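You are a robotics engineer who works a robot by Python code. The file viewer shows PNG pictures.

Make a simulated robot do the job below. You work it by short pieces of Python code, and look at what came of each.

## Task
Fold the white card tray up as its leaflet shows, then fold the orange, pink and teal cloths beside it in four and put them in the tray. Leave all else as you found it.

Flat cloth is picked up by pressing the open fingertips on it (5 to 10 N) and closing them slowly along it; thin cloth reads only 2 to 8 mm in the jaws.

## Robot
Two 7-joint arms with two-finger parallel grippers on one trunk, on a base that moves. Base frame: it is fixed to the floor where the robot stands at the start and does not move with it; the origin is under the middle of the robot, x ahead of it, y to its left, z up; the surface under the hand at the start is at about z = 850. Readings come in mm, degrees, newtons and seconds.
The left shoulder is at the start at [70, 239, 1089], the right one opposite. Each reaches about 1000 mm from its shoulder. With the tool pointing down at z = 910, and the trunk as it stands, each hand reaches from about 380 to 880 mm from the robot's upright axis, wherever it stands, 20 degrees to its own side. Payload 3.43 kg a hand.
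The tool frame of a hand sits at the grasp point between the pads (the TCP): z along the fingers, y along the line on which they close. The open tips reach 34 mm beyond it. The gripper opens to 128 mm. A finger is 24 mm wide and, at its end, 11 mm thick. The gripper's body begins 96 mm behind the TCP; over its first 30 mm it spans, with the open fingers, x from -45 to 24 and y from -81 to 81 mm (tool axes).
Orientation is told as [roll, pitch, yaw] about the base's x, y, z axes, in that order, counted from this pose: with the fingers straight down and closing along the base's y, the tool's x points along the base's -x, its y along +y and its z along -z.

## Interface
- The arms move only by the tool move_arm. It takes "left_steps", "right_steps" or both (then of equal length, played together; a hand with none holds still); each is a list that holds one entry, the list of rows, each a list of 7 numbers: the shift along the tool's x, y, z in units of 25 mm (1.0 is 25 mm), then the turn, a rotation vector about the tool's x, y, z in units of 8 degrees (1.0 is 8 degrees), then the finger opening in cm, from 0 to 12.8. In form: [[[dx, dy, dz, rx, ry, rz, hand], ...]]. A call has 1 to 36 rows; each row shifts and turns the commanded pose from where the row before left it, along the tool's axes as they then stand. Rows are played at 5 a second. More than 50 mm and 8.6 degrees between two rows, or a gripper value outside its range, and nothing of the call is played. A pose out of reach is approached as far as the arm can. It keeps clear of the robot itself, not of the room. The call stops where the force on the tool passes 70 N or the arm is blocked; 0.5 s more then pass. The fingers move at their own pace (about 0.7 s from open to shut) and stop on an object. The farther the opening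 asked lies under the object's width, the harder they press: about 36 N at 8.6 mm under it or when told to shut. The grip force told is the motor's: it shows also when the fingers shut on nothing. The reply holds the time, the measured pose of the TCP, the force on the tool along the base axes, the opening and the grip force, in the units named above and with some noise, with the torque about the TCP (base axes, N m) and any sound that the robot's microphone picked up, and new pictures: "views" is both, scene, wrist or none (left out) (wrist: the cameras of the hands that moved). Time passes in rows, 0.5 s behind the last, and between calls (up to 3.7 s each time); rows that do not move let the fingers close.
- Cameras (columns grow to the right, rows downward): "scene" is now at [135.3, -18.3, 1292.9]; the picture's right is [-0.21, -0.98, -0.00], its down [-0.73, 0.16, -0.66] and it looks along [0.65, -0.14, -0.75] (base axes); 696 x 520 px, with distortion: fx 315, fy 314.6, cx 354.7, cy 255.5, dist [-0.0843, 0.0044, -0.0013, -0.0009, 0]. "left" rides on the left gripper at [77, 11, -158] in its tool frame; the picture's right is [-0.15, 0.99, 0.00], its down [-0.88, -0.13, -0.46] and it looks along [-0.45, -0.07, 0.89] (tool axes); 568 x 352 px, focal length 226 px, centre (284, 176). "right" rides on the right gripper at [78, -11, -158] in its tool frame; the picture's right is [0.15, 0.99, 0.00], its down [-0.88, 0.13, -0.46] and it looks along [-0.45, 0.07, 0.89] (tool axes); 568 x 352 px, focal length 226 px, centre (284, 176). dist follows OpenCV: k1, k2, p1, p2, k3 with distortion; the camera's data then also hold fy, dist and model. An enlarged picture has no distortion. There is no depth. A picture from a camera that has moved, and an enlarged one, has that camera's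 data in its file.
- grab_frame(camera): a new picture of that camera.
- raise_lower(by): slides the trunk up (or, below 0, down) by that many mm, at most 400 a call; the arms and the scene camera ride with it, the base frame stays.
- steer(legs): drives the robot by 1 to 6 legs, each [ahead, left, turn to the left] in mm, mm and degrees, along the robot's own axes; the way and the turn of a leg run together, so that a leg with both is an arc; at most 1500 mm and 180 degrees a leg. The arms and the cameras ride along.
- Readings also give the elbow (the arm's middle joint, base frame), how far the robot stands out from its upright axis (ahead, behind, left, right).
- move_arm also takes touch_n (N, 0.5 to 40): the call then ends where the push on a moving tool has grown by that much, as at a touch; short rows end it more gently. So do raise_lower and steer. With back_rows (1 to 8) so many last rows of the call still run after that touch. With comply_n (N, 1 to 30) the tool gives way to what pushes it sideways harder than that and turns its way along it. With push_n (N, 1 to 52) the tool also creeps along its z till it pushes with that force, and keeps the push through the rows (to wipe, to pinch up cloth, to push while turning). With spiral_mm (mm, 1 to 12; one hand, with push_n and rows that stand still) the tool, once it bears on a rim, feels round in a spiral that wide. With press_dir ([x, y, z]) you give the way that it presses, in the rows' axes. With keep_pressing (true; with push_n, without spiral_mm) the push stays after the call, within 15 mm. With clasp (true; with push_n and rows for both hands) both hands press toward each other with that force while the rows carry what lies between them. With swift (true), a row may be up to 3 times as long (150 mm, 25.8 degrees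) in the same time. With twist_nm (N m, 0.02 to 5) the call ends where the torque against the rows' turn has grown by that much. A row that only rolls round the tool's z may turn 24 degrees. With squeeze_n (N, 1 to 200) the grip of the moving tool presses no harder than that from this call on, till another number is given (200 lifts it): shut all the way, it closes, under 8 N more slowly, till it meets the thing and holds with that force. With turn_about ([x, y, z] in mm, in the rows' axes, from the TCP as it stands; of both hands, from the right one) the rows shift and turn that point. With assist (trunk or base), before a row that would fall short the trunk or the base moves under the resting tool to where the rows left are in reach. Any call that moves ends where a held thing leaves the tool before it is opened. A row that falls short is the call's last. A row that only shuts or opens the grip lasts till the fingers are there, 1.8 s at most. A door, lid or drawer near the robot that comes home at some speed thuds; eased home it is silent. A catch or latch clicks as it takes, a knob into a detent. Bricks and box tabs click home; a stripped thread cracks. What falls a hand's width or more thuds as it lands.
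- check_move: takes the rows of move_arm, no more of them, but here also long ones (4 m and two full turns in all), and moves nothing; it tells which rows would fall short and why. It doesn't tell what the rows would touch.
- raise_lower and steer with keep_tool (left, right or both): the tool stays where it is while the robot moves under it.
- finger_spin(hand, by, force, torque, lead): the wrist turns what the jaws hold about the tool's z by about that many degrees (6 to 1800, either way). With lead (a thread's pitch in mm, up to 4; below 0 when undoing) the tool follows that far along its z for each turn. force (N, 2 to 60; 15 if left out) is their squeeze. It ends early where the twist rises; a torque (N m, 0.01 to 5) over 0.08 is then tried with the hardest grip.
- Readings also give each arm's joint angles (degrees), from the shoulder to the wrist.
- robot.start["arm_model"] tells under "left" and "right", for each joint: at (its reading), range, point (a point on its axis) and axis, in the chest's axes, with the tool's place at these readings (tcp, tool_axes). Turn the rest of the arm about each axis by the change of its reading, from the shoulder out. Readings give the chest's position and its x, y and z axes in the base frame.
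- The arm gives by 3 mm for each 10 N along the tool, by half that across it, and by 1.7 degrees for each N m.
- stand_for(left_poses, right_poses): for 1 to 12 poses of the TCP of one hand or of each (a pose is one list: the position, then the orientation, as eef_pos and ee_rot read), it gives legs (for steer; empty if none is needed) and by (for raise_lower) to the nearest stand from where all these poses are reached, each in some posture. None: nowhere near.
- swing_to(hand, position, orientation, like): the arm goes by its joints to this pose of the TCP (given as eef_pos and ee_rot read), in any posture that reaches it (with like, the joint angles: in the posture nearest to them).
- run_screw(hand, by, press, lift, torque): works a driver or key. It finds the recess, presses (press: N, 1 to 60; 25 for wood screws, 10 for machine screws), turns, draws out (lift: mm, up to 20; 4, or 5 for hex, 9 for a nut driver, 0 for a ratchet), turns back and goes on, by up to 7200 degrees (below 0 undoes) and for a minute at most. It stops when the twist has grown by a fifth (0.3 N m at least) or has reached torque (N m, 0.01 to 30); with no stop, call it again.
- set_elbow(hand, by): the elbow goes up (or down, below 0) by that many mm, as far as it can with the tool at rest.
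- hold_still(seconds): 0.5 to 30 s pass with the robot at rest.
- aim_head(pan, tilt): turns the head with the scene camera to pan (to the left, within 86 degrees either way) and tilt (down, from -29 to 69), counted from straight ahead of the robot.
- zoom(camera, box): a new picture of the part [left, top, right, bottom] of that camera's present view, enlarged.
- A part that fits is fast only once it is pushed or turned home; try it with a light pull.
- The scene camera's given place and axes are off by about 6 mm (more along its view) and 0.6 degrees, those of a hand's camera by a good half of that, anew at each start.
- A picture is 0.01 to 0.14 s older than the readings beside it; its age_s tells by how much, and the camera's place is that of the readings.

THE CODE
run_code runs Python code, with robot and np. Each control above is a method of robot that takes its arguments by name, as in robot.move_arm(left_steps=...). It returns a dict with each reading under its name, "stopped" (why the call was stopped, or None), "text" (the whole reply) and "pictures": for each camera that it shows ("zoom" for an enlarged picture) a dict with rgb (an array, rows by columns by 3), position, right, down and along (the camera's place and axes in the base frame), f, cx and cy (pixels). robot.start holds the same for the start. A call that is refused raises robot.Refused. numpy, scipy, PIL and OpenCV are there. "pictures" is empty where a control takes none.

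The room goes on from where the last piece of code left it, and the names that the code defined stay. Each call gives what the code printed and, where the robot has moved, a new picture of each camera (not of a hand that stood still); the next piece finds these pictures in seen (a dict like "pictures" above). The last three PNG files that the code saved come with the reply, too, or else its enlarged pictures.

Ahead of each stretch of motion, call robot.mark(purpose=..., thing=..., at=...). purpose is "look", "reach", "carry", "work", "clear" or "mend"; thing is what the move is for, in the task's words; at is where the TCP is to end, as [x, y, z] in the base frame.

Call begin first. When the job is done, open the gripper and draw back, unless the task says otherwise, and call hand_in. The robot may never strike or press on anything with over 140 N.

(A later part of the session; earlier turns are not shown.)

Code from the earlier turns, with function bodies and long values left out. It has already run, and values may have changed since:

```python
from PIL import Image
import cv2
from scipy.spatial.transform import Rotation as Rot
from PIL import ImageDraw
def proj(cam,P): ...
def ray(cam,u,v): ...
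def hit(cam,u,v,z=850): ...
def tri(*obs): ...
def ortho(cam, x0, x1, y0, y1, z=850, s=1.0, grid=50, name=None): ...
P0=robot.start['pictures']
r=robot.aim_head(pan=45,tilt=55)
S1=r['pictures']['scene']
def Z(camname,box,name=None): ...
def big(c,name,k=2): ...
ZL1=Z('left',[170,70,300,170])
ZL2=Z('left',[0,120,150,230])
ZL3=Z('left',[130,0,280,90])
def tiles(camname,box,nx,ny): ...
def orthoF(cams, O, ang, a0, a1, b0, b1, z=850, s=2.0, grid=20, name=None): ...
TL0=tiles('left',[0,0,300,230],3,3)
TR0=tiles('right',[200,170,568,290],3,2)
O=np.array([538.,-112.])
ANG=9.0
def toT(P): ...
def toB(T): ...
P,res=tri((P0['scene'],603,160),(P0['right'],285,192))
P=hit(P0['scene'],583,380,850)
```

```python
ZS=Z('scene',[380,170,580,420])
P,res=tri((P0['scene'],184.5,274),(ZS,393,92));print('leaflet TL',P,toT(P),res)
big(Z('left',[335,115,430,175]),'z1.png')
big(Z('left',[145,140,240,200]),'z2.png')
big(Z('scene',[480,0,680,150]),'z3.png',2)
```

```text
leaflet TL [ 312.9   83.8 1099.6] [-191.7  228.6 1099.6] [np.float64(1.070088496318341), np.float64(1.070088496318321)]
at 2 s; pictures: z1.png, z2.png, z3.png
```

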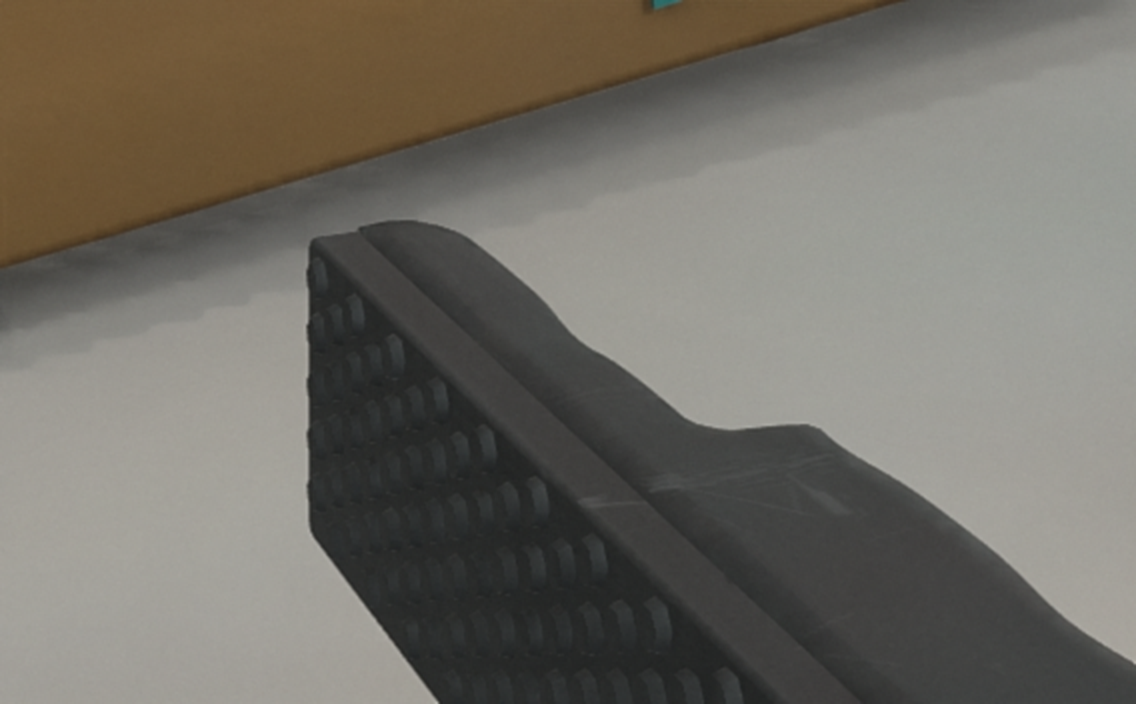

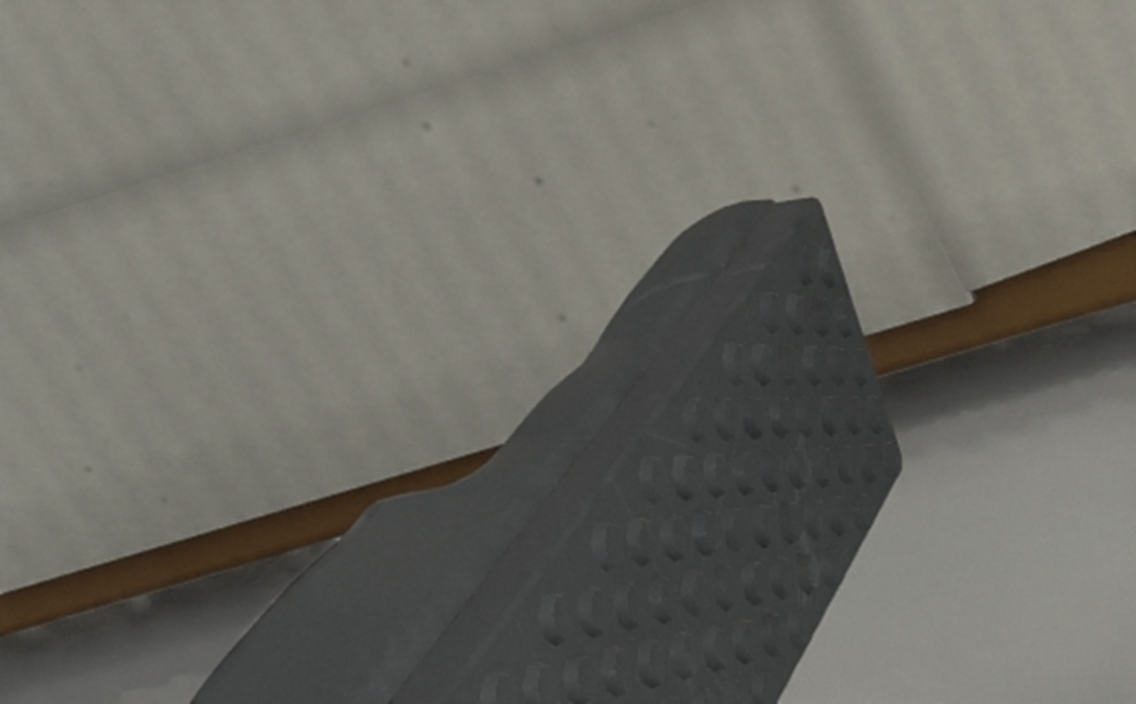

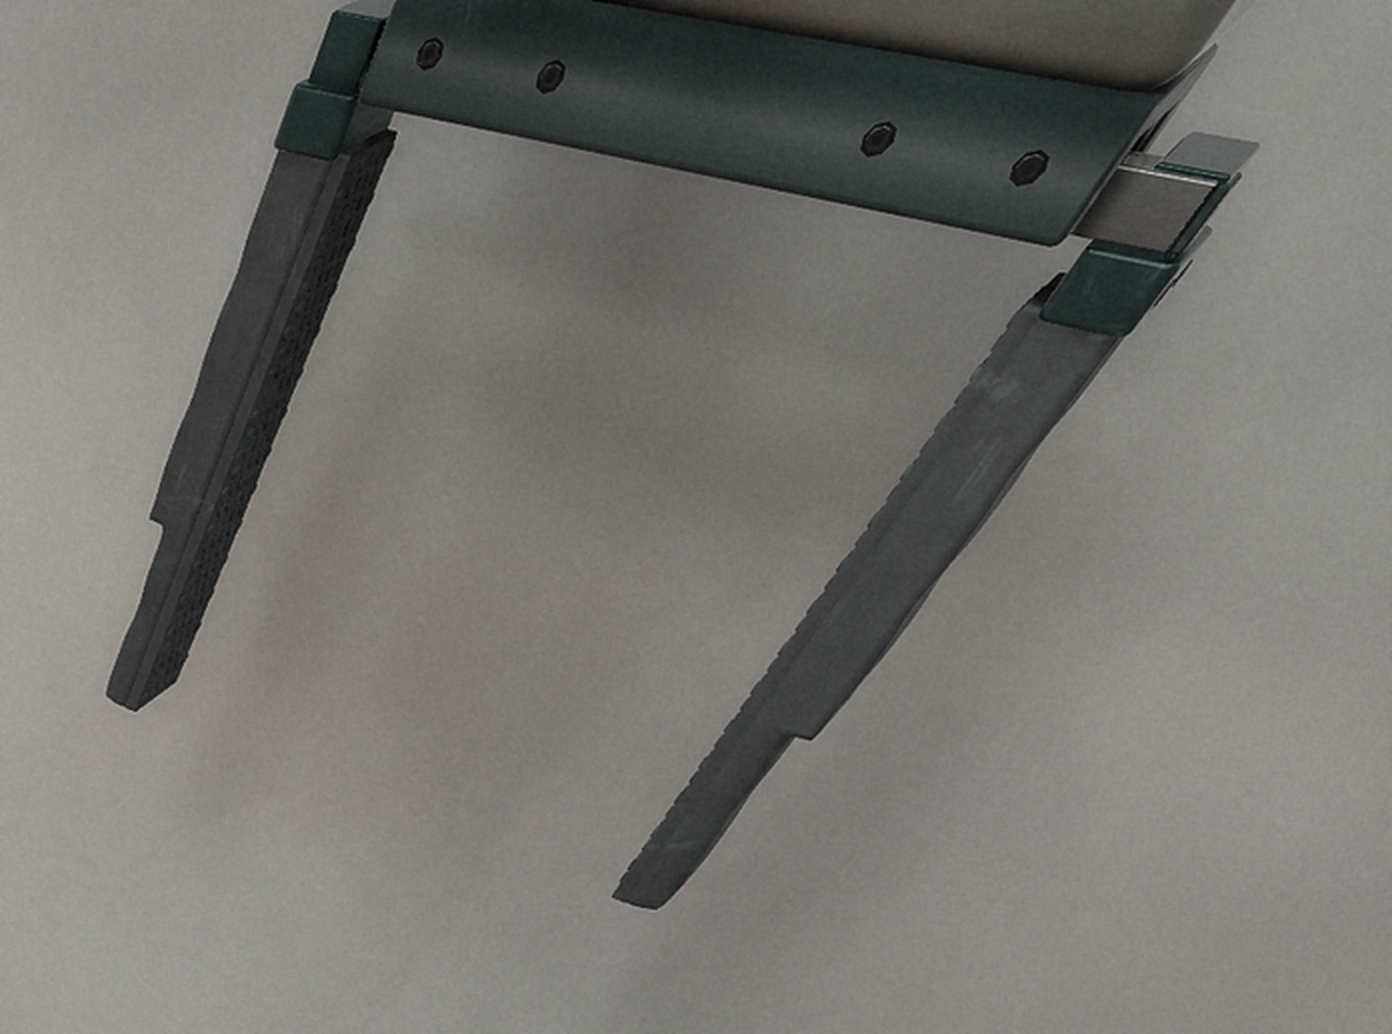

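```python
from scipy.spatial.transform import Slerp
R0=np.diag([-1.,1,-1])
def RzM(d): return Rot.from_euler('z',d,degrees=True).as_matrix()
def RxM(d): return Rot.from_euler('x',d,degrees=True).as_matrix()
def RyM(d): return Rot.from_euler('y',d,degrees=True).as_matrix()
def rpy2R(r): return Rot.from_euler('xyz',r,degrees=True).as_matrix()@R0
def R2rpy(R): return Rot.from_matrix(R@R0).as_euler('xyz',degrees=True)
def RT(yaw=0,la=0,lb=0):
    # orientation in base frame from table-frame yaw, lean of the hand's top toward +a and +b
    return RzM(ANG)@RyM(la)@RxM(-lb)@RzM(yaw)@R0
def vT(v): return RzM(-ANG)@np.asarray(v,float)
def pose(tipT,R,w,off=(0,0,34)):
    # off: point in tool frame that is to be at tipT (table frame); w in mm
    return (toB(tipT)-R@np.asarray(off,float),R,float(w))
ST={'r':r}
ST['r']=robot.grab_frame(camera='scene') if False else r
CMD={}
def meas(h,rr=None):
    rr=rr or ST['r']; return (np.array(rr[h+'_eef_pos'],float),rpy2R(rr[h+'_ee_rot']),float(rr[h+'_gripper_width']))
ST['r']=robot.start
for h in('left','right'): CMD[h]=meas(h)
AM=robot.start['arm_model']
def fk(h,q,chest=None):
    m=AM[h]; R=np.eye(3); t=np.zeros(3); pts=[];axs=[]
    for i in range(7):
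        p=np.array(m['point'][i]);a=np.array(m['axis'][i]);a=a/np.linalg.norm(a)
        pts.append(R@p+t);axs.append(R@a)
        Ri=Rot.from_rotvec(a*np.radians(q[i]-m['at'][i])).as_matrix()
        t=R@(p-Ri@p)+t; R=R@Ri
    tcp=R@np.array(m['tcp'])+t; Rt=R@np.array(m['tool_axes']).T
    if chest is None: chest=(np.array(ST['r']['chest position']),np.array(ST['r']['chest axes']).T)
    c,C=chest
    return C@tcp+c,C@Rt,np.array(pts)@C.T+c,np.array(axs)@C.T
def ik(h,p,R,q0,chest=None,it=60):
    q=np.array(q0,float); lo,hi=np.array(AM[h]['range']).T
    for _ in range(it):
        t,Rt,pts,axs=fk(h,q,chest)
        e=np.r_[(p-t)/300,Rot.from_matrix(R@Rt.T).as_rotvec()]
        if np.linalg.norm(e)<1e-4: break
        J=np.vstack([np.cross(axs,t-pts).T/300,axs.T])
        dq=J.T@np.linalg.solve(J@J.T+1e-4*np.eye(6),e)
        dq*=min(1,0.2/np.abs(dq).max()); q=np.clip(q+np.degrees(dq),lo,hi)
    return q,np.linalg.norm(e)*300
def boxpts(x,y,z,st=12):
    g=[np.linspace(a,b,max(2,int(np.ceil((b-a)/st))+1)) for a,b in(x,y,z)]
    P=np.stack(np.meshgrid(*g,indexing='ij'),-1)
    m=np.ones(P.shape[:3],bool); m[1:-1,1:-1,1:-1]=False
    return P[m]
def cyl(r,z0,z1):
    a=np.linspace(0,2*np.pi,20,endpoint=False)
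    return np.array([[r*np.cos(t),r*np.sin(t),z] for z in np.arange(z0,z1+1,15) for t in a])
def handpts(h,w,fingers=True):
    sy=11 if h=='left' else -11
    L=[boxpts((-45,24),(-81,81),(-126,-96)),boxpts((-45,35),(-70,70),(-170,-126)),boxpts((50,105),(sy-28,sy+28),(-200,-145)),cyl(52,-290,-170)]
    if fingers:
        for s in(1,-1):
            L.append(boxpts((-12,12),sorted((s*w/2,s*(w/2+11))),(-4,34)));L.append(boxpts((-12,12),sorted((s*w/2,s*(w/2+17))),(-96,-4)))
    return np.vstack(L)
def dleaf(T):
    # distance to the leaflet's prism (table frame)
    db=np.maximum(np.maximum(-203-T[:,1],T[:,1]-232),0)
    poly=np.array([[-368,850],[-214,1112],[-205,1108],[-200,900],[-172,865],[-172,850]],np.float32)
    Q=T[:,[0,2]]; d=np.full(len(T),1e9); inside=np.ones(len(T),bool)
    for i in range(len(poly)):
        a,b=poly[i],poly[(i+1)%len(poly)]; ab=b-a; t=np.clip((Q-a)@ab/(ab@ab),0,1)
        d=np.minimum(d,np.linalg.norm(Q-a-t[:,None]*ab,axis=1))
    from matplotlib.path import Path
    d[Path(poly).contains_points(Q)]=0
    return np.hypot(d,db)
try:
    import matplotlib
except Exception as e:
    print('no mpl')
    def dleaf(T):
        db=np.maximum(np.maximum(-203-T[:,1],T[:,1]-232),0)
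        poly=np.array([[-368,850],[-214,1112],[-205,1108],[-200,900],[-172,865],[-172,850]],float)
        Q=T[:,[0,2]]; d=np.full(len(T),1e9); ins=np.zeros(len(T),bool)
        for i in range(len(poly)):
            a,b=poly[i],poly[(i+1)%len(poly)]; ab=b-a; t=np.clip((Q-a)@ab/(ab@ab),0,1)
            d=np.minimum(d,np.linalg.norm(Q-a-t[:,None]*ab,axis=1))
            if ab[1]!=0: ins^=((a[1]>Q[:,1])!=(b[1]>Q[:,1]))&(Q[:,0]<a[0]+(Q[:,1]-a[1])*ab[0]/ab[1])
        d[ins]=0
        return np.hypot(d,db)
WALL=163
from scipy.spatial import cKDTree
def armpts(h,q,chest=None):
    t,R,pts,_=fk(h,q,chest)
    up=np.linspace(pts[1],pts[3],15); fo=np.linspace(pts[3],pts[5],15)
    return np.vstack([up,fo]),np.r_[np.full(15,68.),np.linspace(65,50,15)]
def clear(paths,chest=None,q0=None,verbose=True):
    n=max(len(v) for v in paths.values()); res={}; qs={}
    for h in('left','right'): qs[h]=np.array(q0[h] if q0 else ST['r'][h+'_joint angles'],float)
    def upd(k,v,i):
        if k not in res or v<res[k][0]: res[k]=(round(float(v)),i)
    for i in range(n):
        W={};A={}
        for h in('left','right'):
            if h not in paths and i>0: W[h],A[h]=keep[h]; continue
            p,R,w=paths[h][min(i,len(paths[h])-1)] if h in paths else CMD[h]
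            qs[h],e=ik(h,p,R,qs[h],chest); upd(h+' ik',-e,i)
            W[h]=toT(handpts(h,w)@R.T+p); ap,rad=armpts(h,qs[h],chest); A[h]=(toT(ap),rad)
            upd(h+' hand-leaf',dleaf(W[h]).min(),i); upd(h+' arm-leaf',(dleaf(A[h][0])-rad).min(),i)
            upd(h+' wall',min(WALL-W[h][:,0].max(),(WALL-A[h][0][:,0]-rad).min()),i); upd(h+' table',W[h][:,2].min()-850,i)
        keep={h:(W[h],A[h]) for h in W}
        upd('hands',cKDTree(W['left']).query(W['right'])[0].min(),i)
    if verbose:
        print(res)
        for h in paths: print(h,'q',qs[h],'elbow T',toT(fk(h,qs[h],chest)[2][3]))
    return res,qs
def interp(A,B,n):
    s=Slerp([0,1],Rot.from_matrix([A[1],B[1]]))
    return [(A[0]+(B[0]-A[0])*t,s(t).as_matrix(),A[2]+(B[2]-A[2])*t) for t in np.arange(1,n+1)/n]
def nsteps(A,B,mm=40,deg=7.5):
    return max(1,int(np.ceil(max(np.linalg.norm(B[0]-A[0])/mm,np.degrees(Rot.from_matrix(A[1].T@B[1]).magnitude())/deg))))
def rows(start,path):
    p,R,_=start; out=[]
    for q,Q,w in path:
        out.append([*map(float,R.T@(q-p)/25),*map(float,np.degrees(Rot.from_matrix(R.T@Q).as_rotvec())/8),float(np.clip(w/10,0,12.8))]); p,R=q,Q
    return out
chest=(np.array([3.9,-0.9,1088.9+280]),np.eye(3))
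q0={}
for h in('left','right'):
    q=np.array(robot.start[h+'_joint angles'])
    for dz in np.linspace(0,280,8): q,e=ik(h,CMD[h][0],CMD[h][1],q,(np.array([3.9,-0.9,1088.9+dz]),np.eye(3)))
    q0[h]=q; print(h,q,e)
Lh=pose([0,65,852],RT(90,0,35),80,(-12,0,34))
Rw=pose([-153,-50,850],RT(-90,-1.3,0),128,(0,-64,34))
print(toT(Rw[0]),toT(Lh[0]))
clear({'left':interp(CMD['left'],Lh,14),'right':interp(CMD['right'],Rw,14)},chest,q0)
```

```text
no mpl
left [  97.4   32.3 -108.5  104.5  -87.2   74.7 -109.2] 0.002615324196810916
right [  89.3   66.6 -115.6  133.8 -108.5   71.7 -109.8] 0.011086831245118119
[-89.8 -50.  885.4] [ -0.   74.7 886.7]
{'left ik': (0, 13), 'left hand-leaf': (116, 13), 'left arm-leaf': (150, 13), 'left wall': (15, 5), 'left table': (2, 13), 'right ik': (0, 13), 'right hand-leaf': (0, 2), 'right arm-leaf': (30, 13), 'right wall': (172, 13), 'right table': (0, 13), 'hands': (41, 13)}
left q [  65.4   26.6 -103.2  100.9 -117.6   37.     0.5] elbow T [ -27.4  525.5 1198.4]
right q [  67.9   39.9 -104.6  117.4 -120.6   73.2  -14.5] elbow T [-204.7 -350.3 1231.9]
at 2 s; pictures: none, as the robot has not moved
```

```python
def rep(r,short=False):
    ST['r']=r if 'left_eef_pos' in r else ST['r']
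    print('t',r.get('clock'),'stopped:',r['stopped'])
    for h in('left','right'):
        p,R,w=meas(h,r); tip=toT(p+R@np.array([0,0,34.]))
        print(' ',h,'tipT',tip,'rpy',np.array(r[h+'_ee_rot']),'w',w,'gf',r[h+'_gripper_force'],'F_T',vT(r[h+'_wrist_force']),'M_T',np.round(vT(r[h+'_moment']),2).tolist(),'cmd-meas',vT(CMD[h][0]-p))
    keys=('clock','left_','right_','trunk travel','robot x','stands out','chest','head pan')
    for l in r['text'].split('\n'):
        if not l.startswith(keys): print('  >',l)
robot.mark(purpose='reach',thing='white card tray (trunk up, to reach over the leaflet)',at=[584,146.5,1084.8])
r=robot.raise_lower(by=330,keep_tool='both'); rep(r); print(r['text'])
r=robot.aim_head(pan=-12,tilt=62); ST['r']=r
S2=r['pictures']['scene']
clear({'left':[CMD['left']],'right':[CMD['right']]})
orthoF(S2,O,ANG,-400,200,-350,850,s=1.1,grid=50,name='o1.png')
```

```text
t 7.0 stopped: None
  left tipT [  86.   248.3 1049.4] rpy [0.2 0.2 0. ] w 128.0 gf 0.1 F_T [-0.2 -0.2 -0.2] M_T [0.04, -0.01, -0.01] cmd-meas [-0.2 -0.1  1.4]
  right tipT [-168.7 -197.2  967.4] rpy [0.1 0.3 0.1] w 128.0 gf 0.0 F_T [-0.   0.4  0. ] M_T [-0.07, -0.01, 0.0] cmd-meas [-0.3 -0.2  1. ]
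clock: 7.0
left_eef_pos: [584.2, 146.6, 1083.4]
left_ee_rot: [0.2, 0.2, 0.0]
left_wrist_force: [-0.2, -0.2, -0.2]
left_moment: [0.04, 0.0, -0.01]
left_gripper_width: 128.0
left_gripper_force: 0.1
left_joint angles: [93.3, 31.9, -110.0, 104.0, -91.8, 71.7, -108.1]
left_elbow: [450.0, 440.0, 1429.0]
right_eef_pos: [402.4, -333.2, 1001.4]
right_ee_rot: [0.1, 0.3, 0.1]
right_wrist_force: [-0.1, 0.4, 0.0]
right_moment: [-0.07, -0.02, 0.0]
right_gripper_width: 128.0
right_gripper_force: 0.0
right_joint angles: [83.5, 64.8, -117.2, 131.0, -115.2, 67.7, -108.1]
right_elbow: [276.0, -615.0, 1380.0]
trunk travel left (down, up): [-899.0, 41.0]
robot x, y, heading: [2.0, 1.0, -0.0]
stands out: [640.0, 300.0, 520.0, 690.0]
chest position: [5.4, -1.1, 1418.2]
chest axes: [[1.0, 0.0, -0.0038], [0.0, 1.0, 0.0007], [0.0038, -0.0007, 1.0]]
head pan, tilt: [45.1, 55.0]
{'left ik': (0, 0), 'left hand-leaf': (222, 0), 'left arm-leaf': (311, 0), 'left wall': (20, 0), 'left table': (201, 0), 'right ik': (0, 0), 'right hand-leaf': (11, 0), 'right arm-leaf': (85, 0), 'right wall': (274, 0), 'right table': (118, 0), 'hands': (341, 0)}
left q [  93.1   31.7 -110.   103.4  -91.6   71.7 -108.6] elbow T [   1.3  556.8 1428.1]
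right q [  83.5   64.6 -117.2  130.5 -114.8   67.6 -108.6] elbow T [-334.9 -455.4 1380. ]
at 9 s; pictures: scene, o1.png
```

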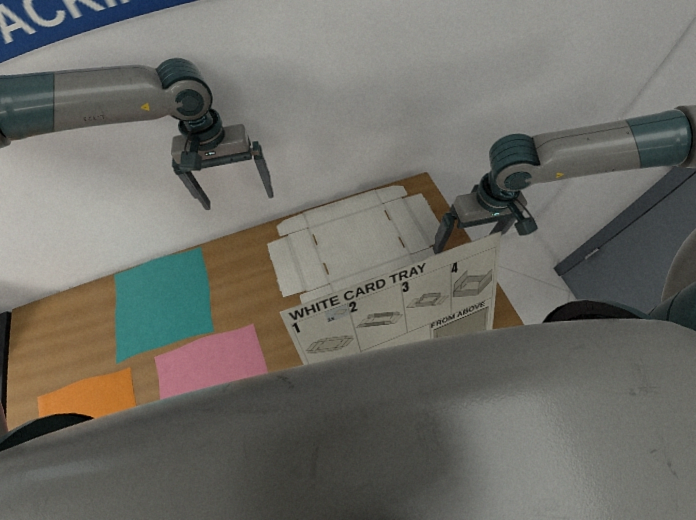

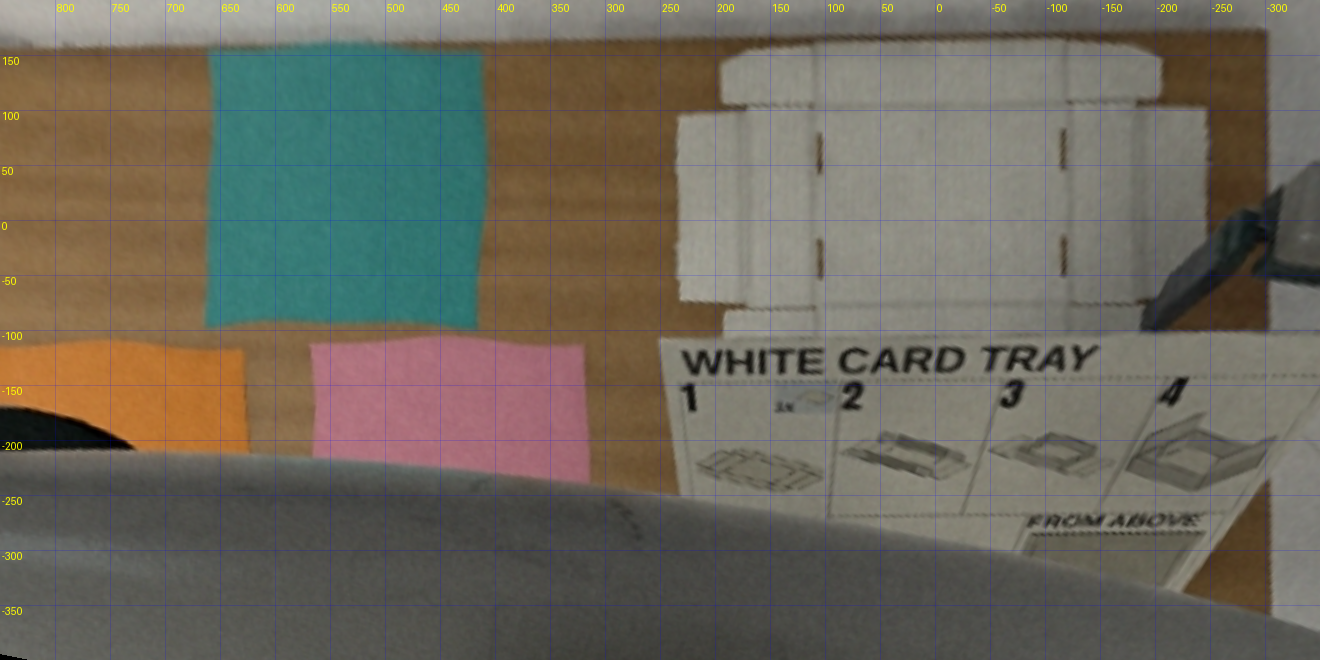

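```python
def bez(A,B,ctrl=(),n=None,rt=(0,1),wt=(0,1),mm=38,deg=7.5,ease=True):
    # TCP along a Bezier curve (control points in table frame), rotation over rt, opening over wt
    C=[A[0]]+[toB(c) for c in ctrl]+[B[0]]
    def at(t):
        Q=[np.array(c,float) for c in C]
        while len(Q)>1: Q=[Q[i]*(1-t)+Q[i+1]*t for i in range(len(Q)-1)]
        return Q[0]
    s=Slerp([0,1],Rot.from_matrix([A[1],B[1]]))
    def make(n):
        out=[]
        for u in np.arange(1,n+1)/n:
            t=u-0.5*np.sin(2*np.pi*u)/(2*np.pi) if ease else u
            a=np.clip((u-rt[0])/(rt[1]-rt[0]),0,1); b=np.clip((u-wt[0])/(wt[1]-wt[0]),0,1)
            out.append((at(t),s(a).as_matrix(),A[2]+(B[2]-A[2])*b))
        return out
    if n: return make(n)
    for n in range(1,80):
        o=make(n)
        if all(nsteps(x,y,mm,deg)==1 for x,y in zip([A]+o[:-1],o)): return o
def go(left=None,right=None,views='none',show=True,**kw):
    paths={h:list(v) for h,v in(('left',left),('right',right)) if v}
    n=max(len(v) for v in paths.values())
    for h in paths: paths[h]+= [paths[h][-1]]*(n-len(paths[h]))
    for i0 in range(0,n,36):
        a={h+'_steps':[rows(CMD[h],paths[h][i0:i0+36])] for h in paths}
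        if views!='none': a['views']=views
        r=robot.move_arm(**a,**kw); ST['r']=r
        for h in paths:
            if r['stopped'] or 'push_n' in kw or 'comply_n' in kw:
                m=meas(h,r); CMD[h]=(m[0],m[1],paths[h][i0:i0+36][-1][2])
            else: CMD[h]=paths[h][i0:i0+36][-1]
        if r['stopped']: break
    if show: rep(r)
    return r
def chk(left=None,right=None):
    paths={h:v for h,v in(('left',left),('right',right)) if v}
    clear(paths)
    n=max(len(v) for v in paths.values())
    if n<=36:
        a={h+'_steps':[rows(CMD[h],v+[v[-1]]*(n-len(v)))] for h,v in paths.items()}
        print(n,'rows:',robot.check_move(**a)['text'])
for h in('left','right'): CMD[h]=meas(h)
Lh=pose([0,65,852+18],RT(90,0,35),80,(-12,0,34))
Rw=pose([-154,-50,850+22],RT(-90,-1.3,0),128,(0,-64,34))
pl=bez(CMD['left'],Lh,[(10,160,1050),(0,85,970)],n=16,rt=(0.05,0.95),wt=(0,0.5))
pr=bez(CMD['right'],Rw,[(-60,-160,1030),(-85,-50,1010)],n=16,rt=(0.1,0.9))
chk(pl,pr)
```

```text
{'left ik': (0, 15), 'left hand-leaf': (120, 15), 'left arm-leaf': (148, 15), 'left wall': (27, 1), 'left table': (20, 15), 'right ik': (0, 15), 'right hand-leaf': (10, 15), 'right arm-leaf': (50, 15), 'right wall': (156, 8), 'right table': (22, 15), 'hands': (39, 13)}
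left q [  60.3   26.2  -99.9   97.4 -118.5   37.4   -3.9] elbow T [ -41.6  524.1 1215.9]
right q [  65.7   39.1 -105.6  115.  -123.    71.3  -14.9] elbow T [-205.8 -345.7 1265.4]
16 rows: every row is in reach
at 9 s; pictures: scene
```

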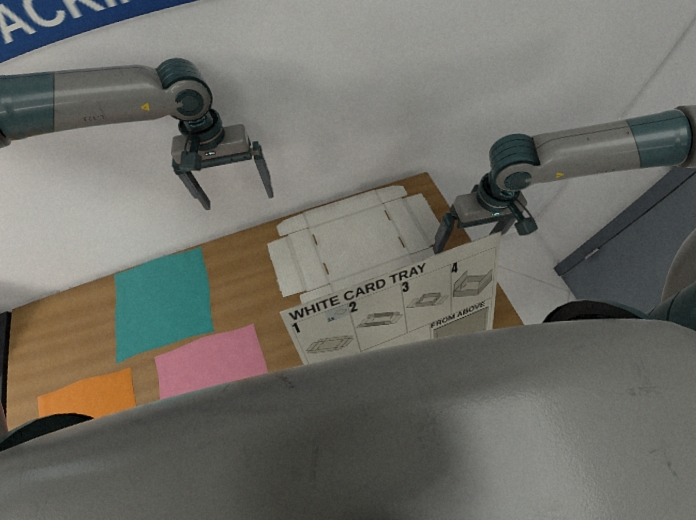

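```python
Rw=pose([-153,-50,850+35],RT(-90,-1.3,0),128,(0,-64,34))
pr=bez(CMD['right'],Rw,[(-60,-160,1030),(-85,-50,1010)],n=16,rt=(0.1,0.9))
robot.mark(purpose='reach',thing='white card tray: base (left hand) and near side wall (right hand)',at=Rw[0].tolist())
r=go(pl,pr)
TR=tiles('right',[0,0,568,260],3,2)
orthoF(TR,O,ANG,-260,200,-260,260,z=852,s=2.2,name='o1.png')
TL=tiles('left',[0,0,568,260],3,2)
orthoF(TL,O,ANG,-260,200,-260,260,z=852,s=2.2,name='o2.png')
```

```text
t 13.2 stopped: None
  left tipT [ -1.   55.4 878.2] rpy [-0.3 35.2 98.6] w 79.9 gf 0.0 F_T [ 0.2  0.4 -0.1] M_T [-0.03, 0.02, 0.05] cmd-meas [ 1.1 -0.3 -1.3]
  right tipT [-90.4 -49.5 888.1] rpy [  1.3  -0.1 -80.9] w 128.0 gf 0.1 F_T [0.  0.2 0. ] M_T [-0.03, 0.02, -0.01] cmd-meas [ 1.4 -0.6 -1.7]
  > left joints allow a turn about the tool's z of: [240.0, -230.0]
  > right joints allow a turn about the tool's z of: [230.0, -180.0]
at 13 s; pictures: scene, right, left, o1.png, o2.png
```

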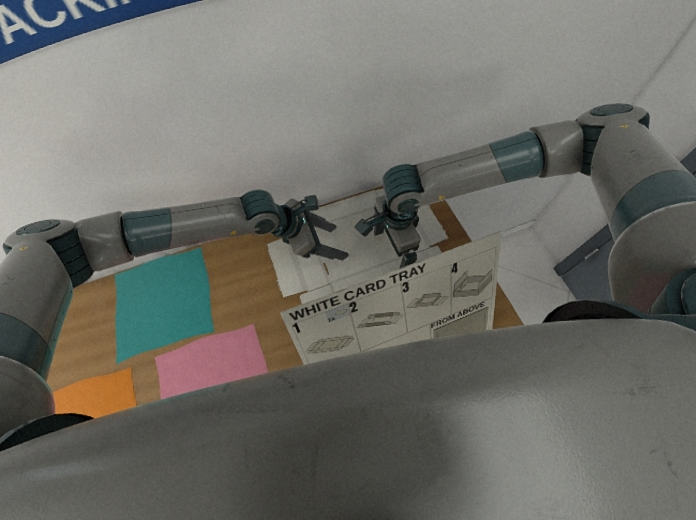

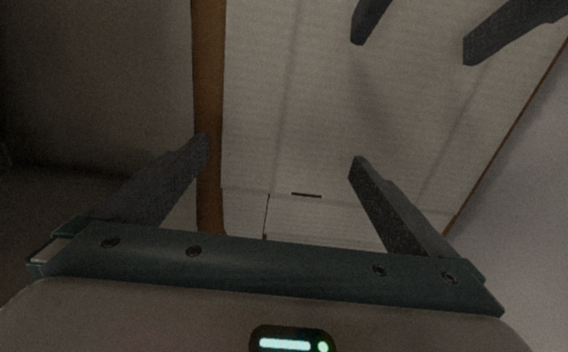

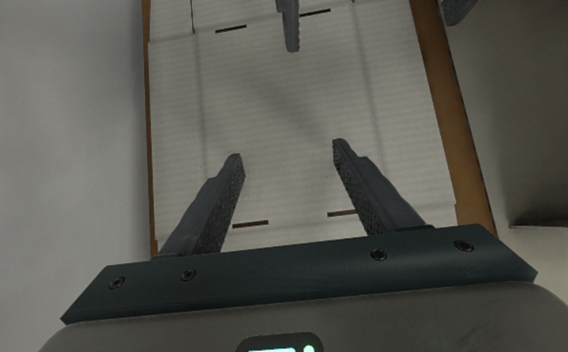

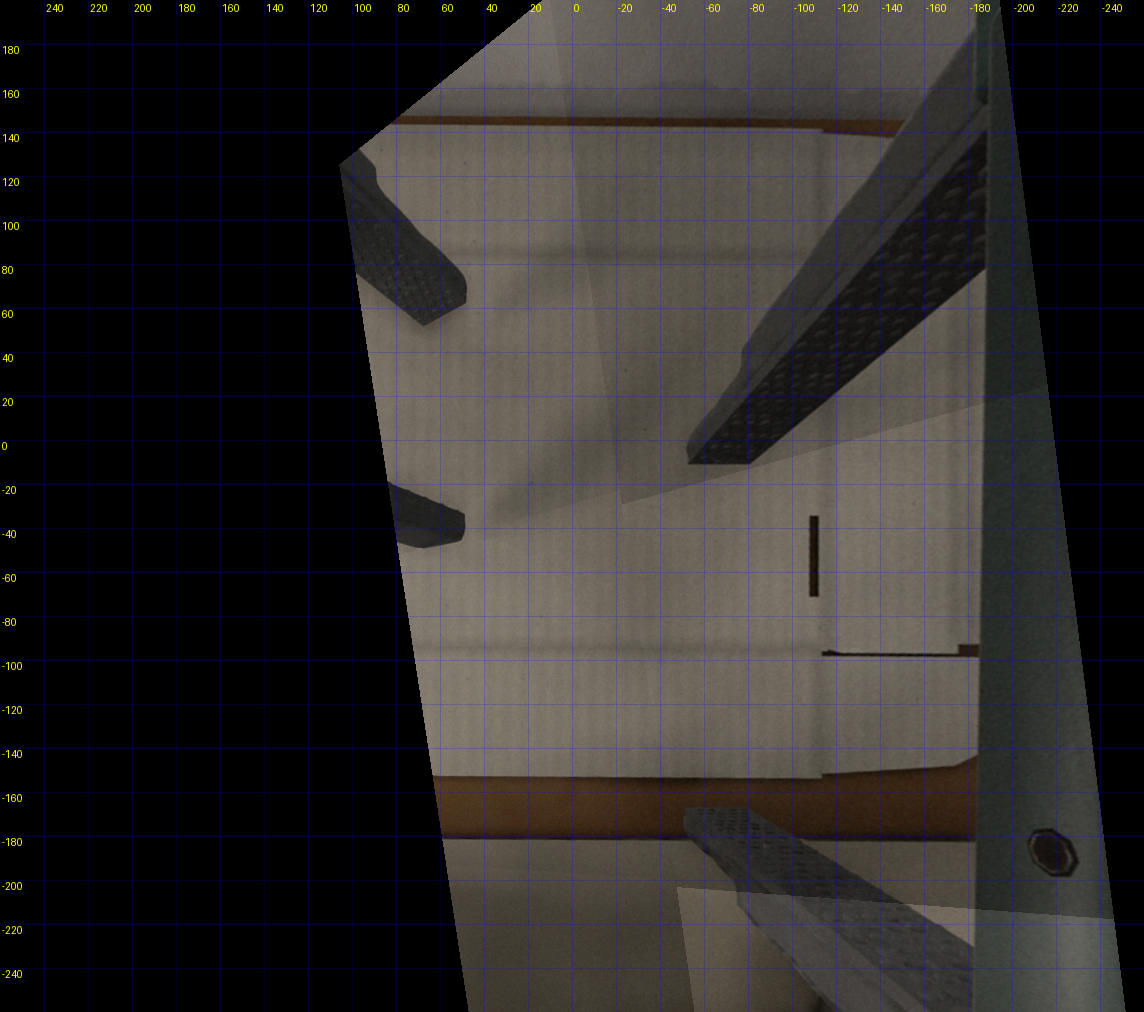

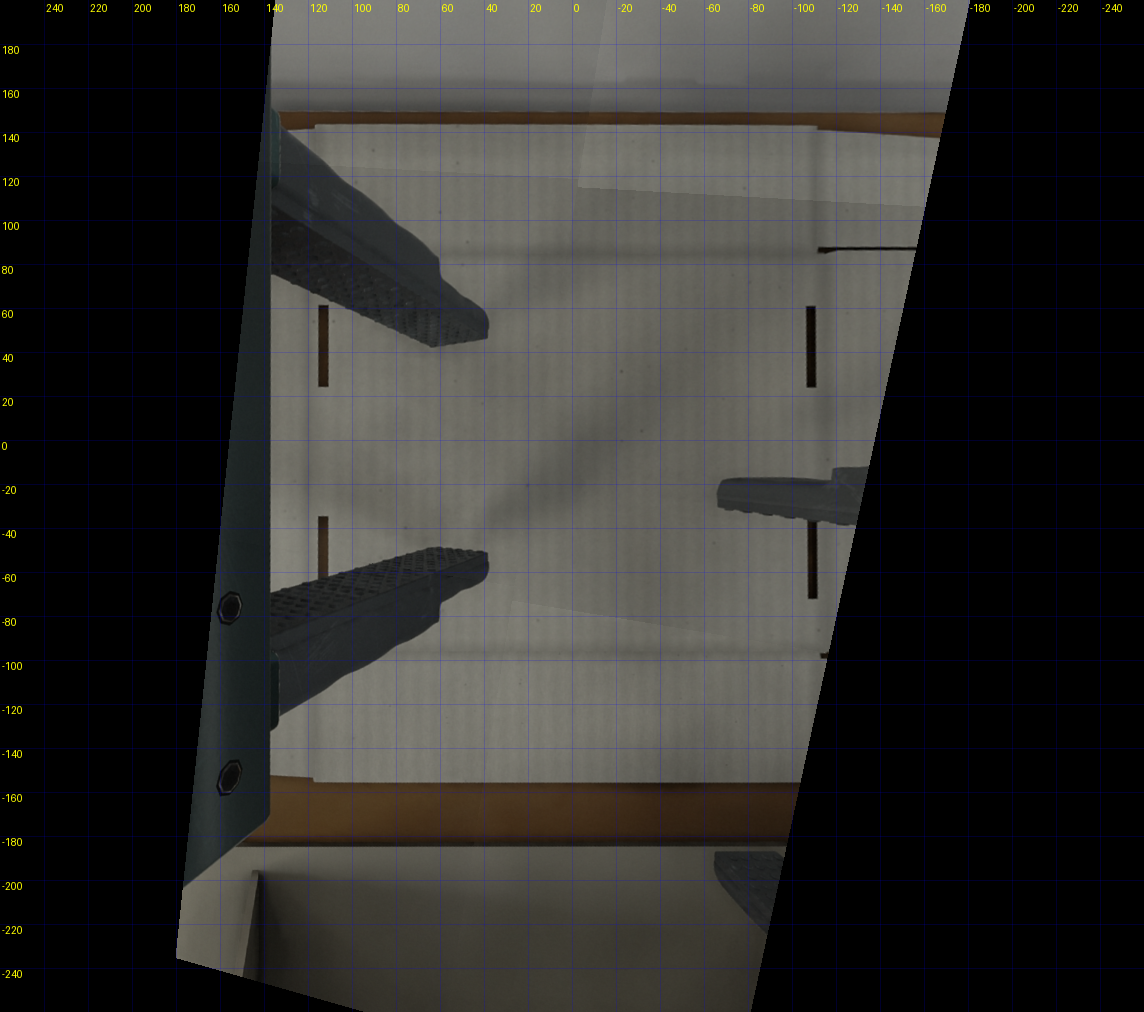

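```python
WALL=153
Lh=pose([-5,65,846],RT(90,0,35),80,(-12,0,34))
Rw=pose([-157.5,-50,857],RT(-90,-1.3,0),128,(0,-64,34))
robot.mark(purpose='reach',thing='white card tray: hold the base down',at=Lh[0].tolist())
pl=interp(CMD['left'],Lh,6); pr=interp(CMD['right'],Rw,4)
r=go(pl,pr,touch_n=10)
def pt(h,off,r=None):
    p,R,w=meas(h,r); return toT(p+R@np.asarray(off,float))
print(pt('left',(-12,45,34)),pt('left',(-12,-45,34)),pt('right',(0,-64,34)),pt('right',(0,64,34)))
```

```text
t 15.0 stopped: None
  left tipT [ -4.6  54.9 859.5] rpy [-0.1 35.5 98.7] w 79.9 gf 0.0 F_T [1.6 0.9 8.6] M_T [-0.03, 0.27, -0.02] cmd-meas [-0.4  0.  -6.5]
  right tipT [-95.6 -49.1 860.1] rpy [  1.3  -0.1 -80.9] w 128.0 gf 0.1 F_T [ 0.1 -0.1  0.3] M_T [0.02, 0.02, -0.02] cmd-meas [ 2.1 -1.  -1.7]
  > left joints allow a turn about the tool's z of: [240.0, -230.0]
  > right joints allow a turn about the tool's z of: [240.0, -180.0]
[-49.6  64.9 852.5] [ 40.4  64.5 852.6] [-159.6  -49.2  858.7] [-31.6 -49.  861.6]
at 15 s; pictures: scene, right, left
```

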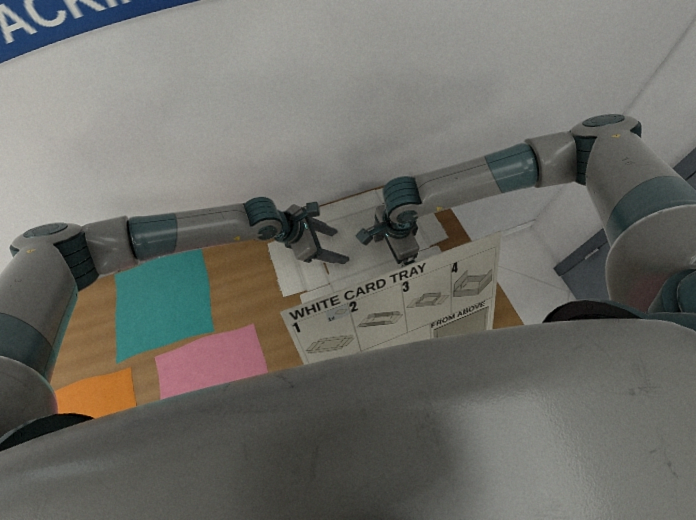

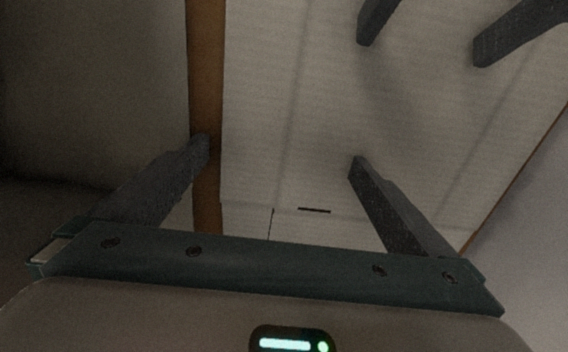

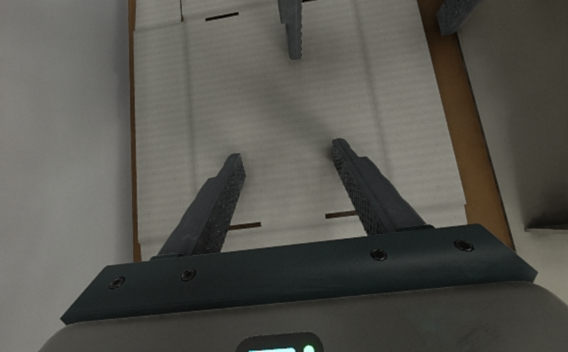

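```python
def sh(P,d,w=None): return (P[0]+RzM(ANG)@np.asarray(d,float),P[1],P[2] if w is None else w)
robot.mark(purpose='reach',thing='white card tray: near side wall rim',at=sh(CMD['right'],[0,0,-9])[0].tolist())
r=go(interp(CMD['left'],sh(CMD['left'],[0,0,-5]),2),interp(CMD['right'],sh(CMD['right'],[1,0,-5]),2))
print(pt('left',(-12,45,34)),pt('left',(-12,-45,34)),pt('right',(0,-64,34)),pt('right',(0,64,34)))
r=go(right=interp(CMD['right'],sh(CMD['right'],[0,0,-7]),7),touch_n=3)
print(pt('left',(-12,45,34)),pt('left',(-12,-45,34)),pt('right',(0,-64,34)),pt('right',(0,64,34)))
big(Z('right',[160,100,280,175]),'z1.png')
big(Z('left',[390,0,490,62]),'z2.png')
```

```text
t 16.3 stopped: None
  left tipT [ -4.7  54.9 859.4] rpy [ 0.  35.9 98.7] w 79.9 gf 0.1 F_T [-0.1  3.7 21. ] M_T [-0.08, 0.31, -0.02] cmd-meas [ -0.5  -0.2 -11.2]
  right tipT [-94.6 -49.  854.9] rpy [  1.3  -0.1 -80.9] w 128.0 gf 0.0 F_T [-0.1  0.2  0.2] M_T [-0.03, 0.0, -0.01] cmd-meas [ 2.  -1.  -1.5]
  > left joints allow a turn about the tool's z of: [240.0, -230.0]
  > right joints allow a turn about the tool's z of: [240.0, -180.0]
[-49.6  64.9 852.3] [ 40.4  64.4 852.3] [-158.5  -49.2  853.5] [-30.6 -48.9 856.4]
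t 18.1 stopped: stopped in row 6 (right hand): the force on the tool changed by as much as was asked; the commanded pose now lies on the row's line, as far along as the tool got
  left tipT [ -3.5  54.5 859.8] rpy [ 0.  35.9 98.8] w 79.9 gf 0.1 F_T [0.6 0.2 1.6] M_T [-0.09, 0.08, 0.05] cmd-meas [ -1.6   0.2 -11.6]
  right tipT [-93.3 -49.9 851. ] rpy [  1.1   0.  -80.9] w 128.0 gf 0.1 F_T [-1.3  0.6  1.7] M_T [0.02, 0.14, -0.01] cmd-meas [0. 0. 0.]
  > right joints allow a turn about the tool's z of: [240.0, -180.0]
  > stopped in row 6 (right hand): the force on the tool changed by as much as was asked; the commanded pose now lies on the row's line, as far along as the tool got
[-48.4  64.4 852.7] [ 41.6  64.1 852.7] [-157.3  -50.   849.8] [-29.3 -49.8 852.2]
at 18 s; pictures: scene, right, z1.png, z2.png
```

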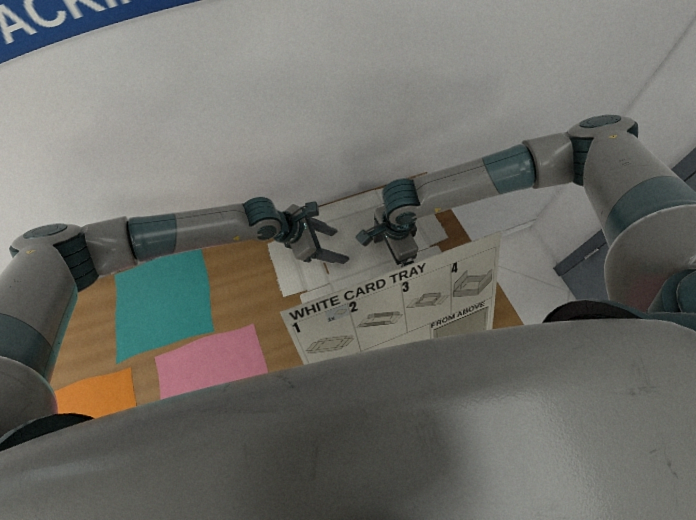

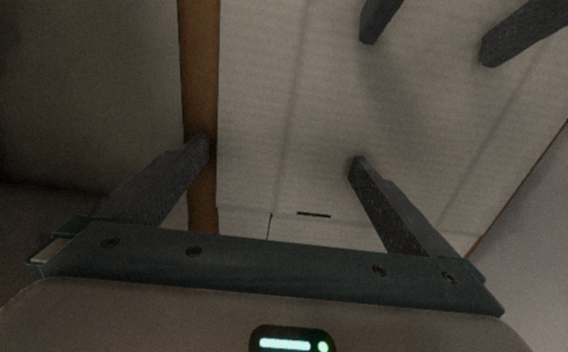

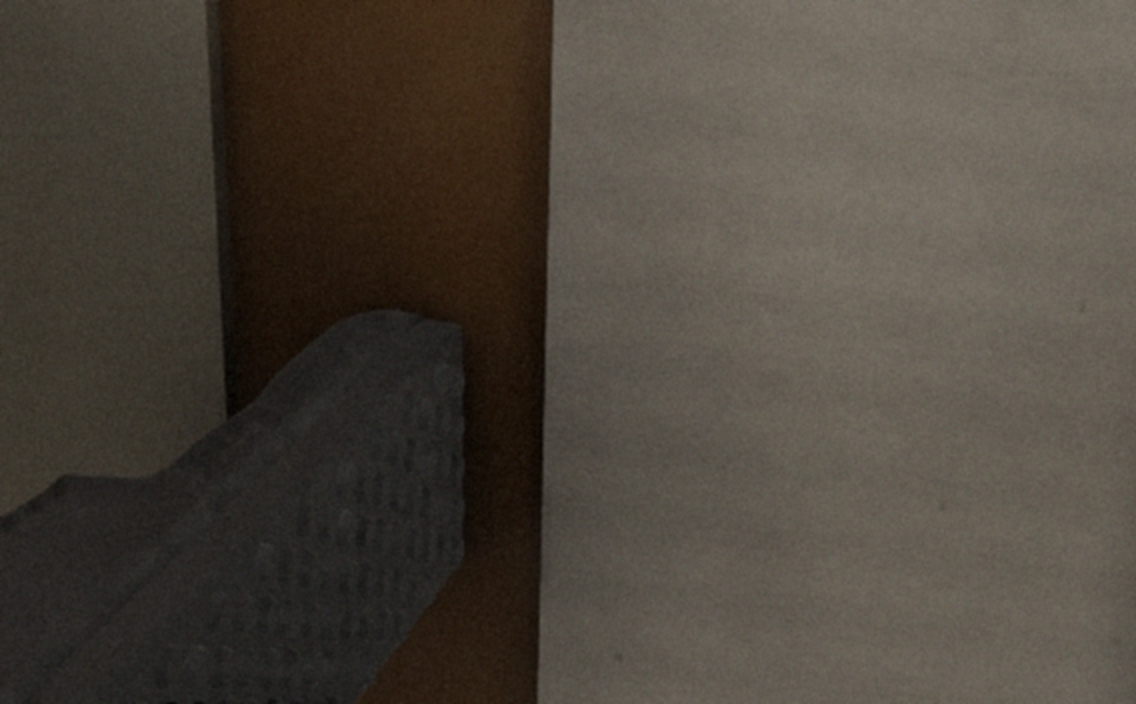

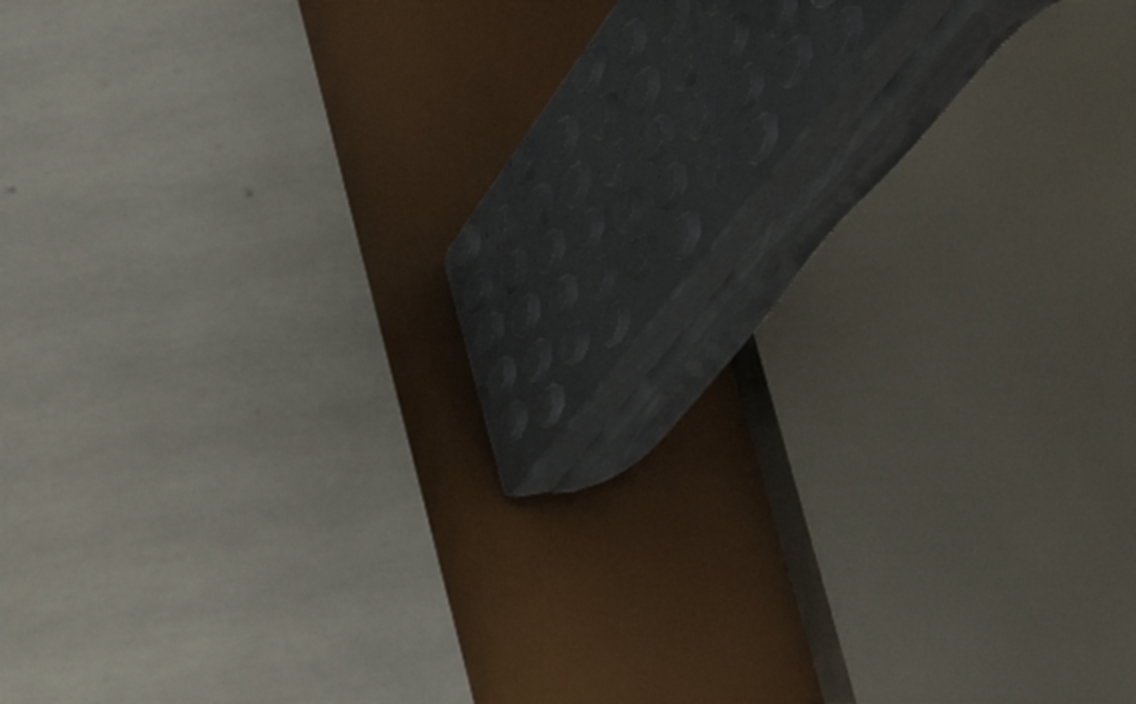

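```python
zr=Z('right',[160,100,280,175])
print('pad',toT(hit(zr,232,163,850)),toT(hit(zr,232,275,850)),'rim',toT(hit(zr,273.5,100,852)),toT(hit(zr,270,300,852)))
print('model pad',pt('right',(12,-64,34)),pt('right',(-12,-64,34)))
CMD['left']=meas('left')
def press(h,n,d=(0,0,-1),nrows=3,**kw):
    R=CMD[h][1]
    return go(**{h:[CMD[h]]*nrows},push_n=n,press_dir=(R.T@RzM(ANG)@np.asarray(d,float)).tolist(),keep_pressing=True,**kw)
robot.mark(purpose='work',thing='white card tray: hold the base down',at=CMD['left'][0].tolist())
r=press('left',20,nrows=4)
```

```text
pad [-160.6  -39.8  850. ] [-160.6  -62.6  850. ] rim [-152.7  -26.3  852. ] [-152.7  -66.   852. ]
model pad [-157.3  -38.   849.8] [-157.3  -62.   849.8]
t 19.1 stopped: None
  left tipT [ -3.5  54.5 859.5] rpy [ 0.  36.5 98.8] w 79.9 gf 0.2 F_T [-0.3  3.7 21.2] M_T [-0.15, 0.18, 0.06] cmd-meas [0. 0. 0.]
  right tipT [-93.4 -49.7 851.2] rpy [  1.2  -0.1 -80.9] w 128.0 gf 0.1 F_T [ 1.1 -0.5  1.6] M_T [-0.06, 0.12, 0.03] cmd-meas [ 0.2 -0.2 -0.2]
  > left joints allow a turn about the tool's z of: [240.0, -230.0]
at 19 s; pictures: scene, 061_zoom.png
```

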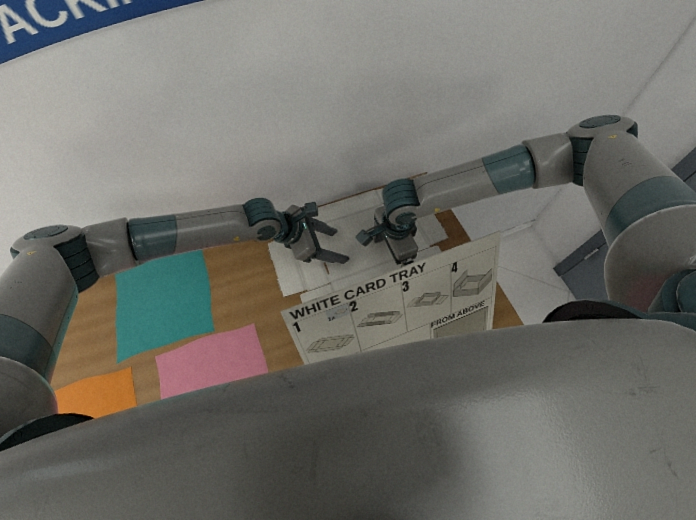

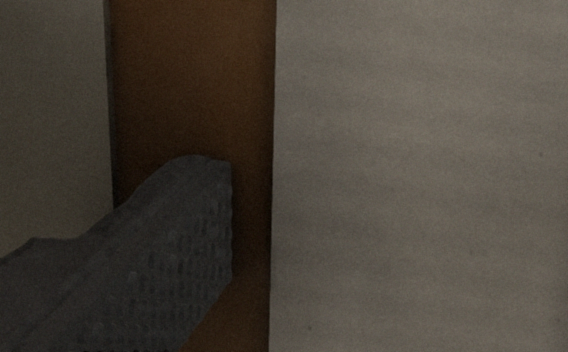

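```python
robot.mark(purpose='work',thing='white card tray: near side wall, pad against its rim',at=sh(CMD['right'],[11,0,0])[0].tolist())
B=sh(CMD['right'],[11,0,0.2])
r=go(right=interp(CMD['right'],B,4))
print(pt('right',(0,-64,34)),pt('right',(0,64,34)))
big(Z('right',[160,100,280,175]),'z1.png')
big(Z('left',[390,0,490,62]),'z2.png')
```

```text
t 20.2 stopped: None
  left tipT [ -3.5  54.5 859.5] rpy [ 0.  36.5 98.8] w 79.9 gf 0.1 F_T [-0.2  6.2 24.2] M_T [-0.23, 0.25, 0.09] cmd-meas [0. 0. 0.]
  right tipT [-85.7 -49.9 851.3] rpy [  0.9  -0.1 -81. ] w 128.0 gf 0.3 F_T [-6.1  0.1  0.1] M_T [-0.04, 0.18, -0.04] cmd-meas [ 3.3 -0.1 -0.1]
  > right joints allow a turn about the tool's z of: [240.0, -180.0]
[-149.7  -49.9  850.3] [-21.7 -49.9 852.3]
at 20 s; pictures: scene, right, z1.png, z2.png
```

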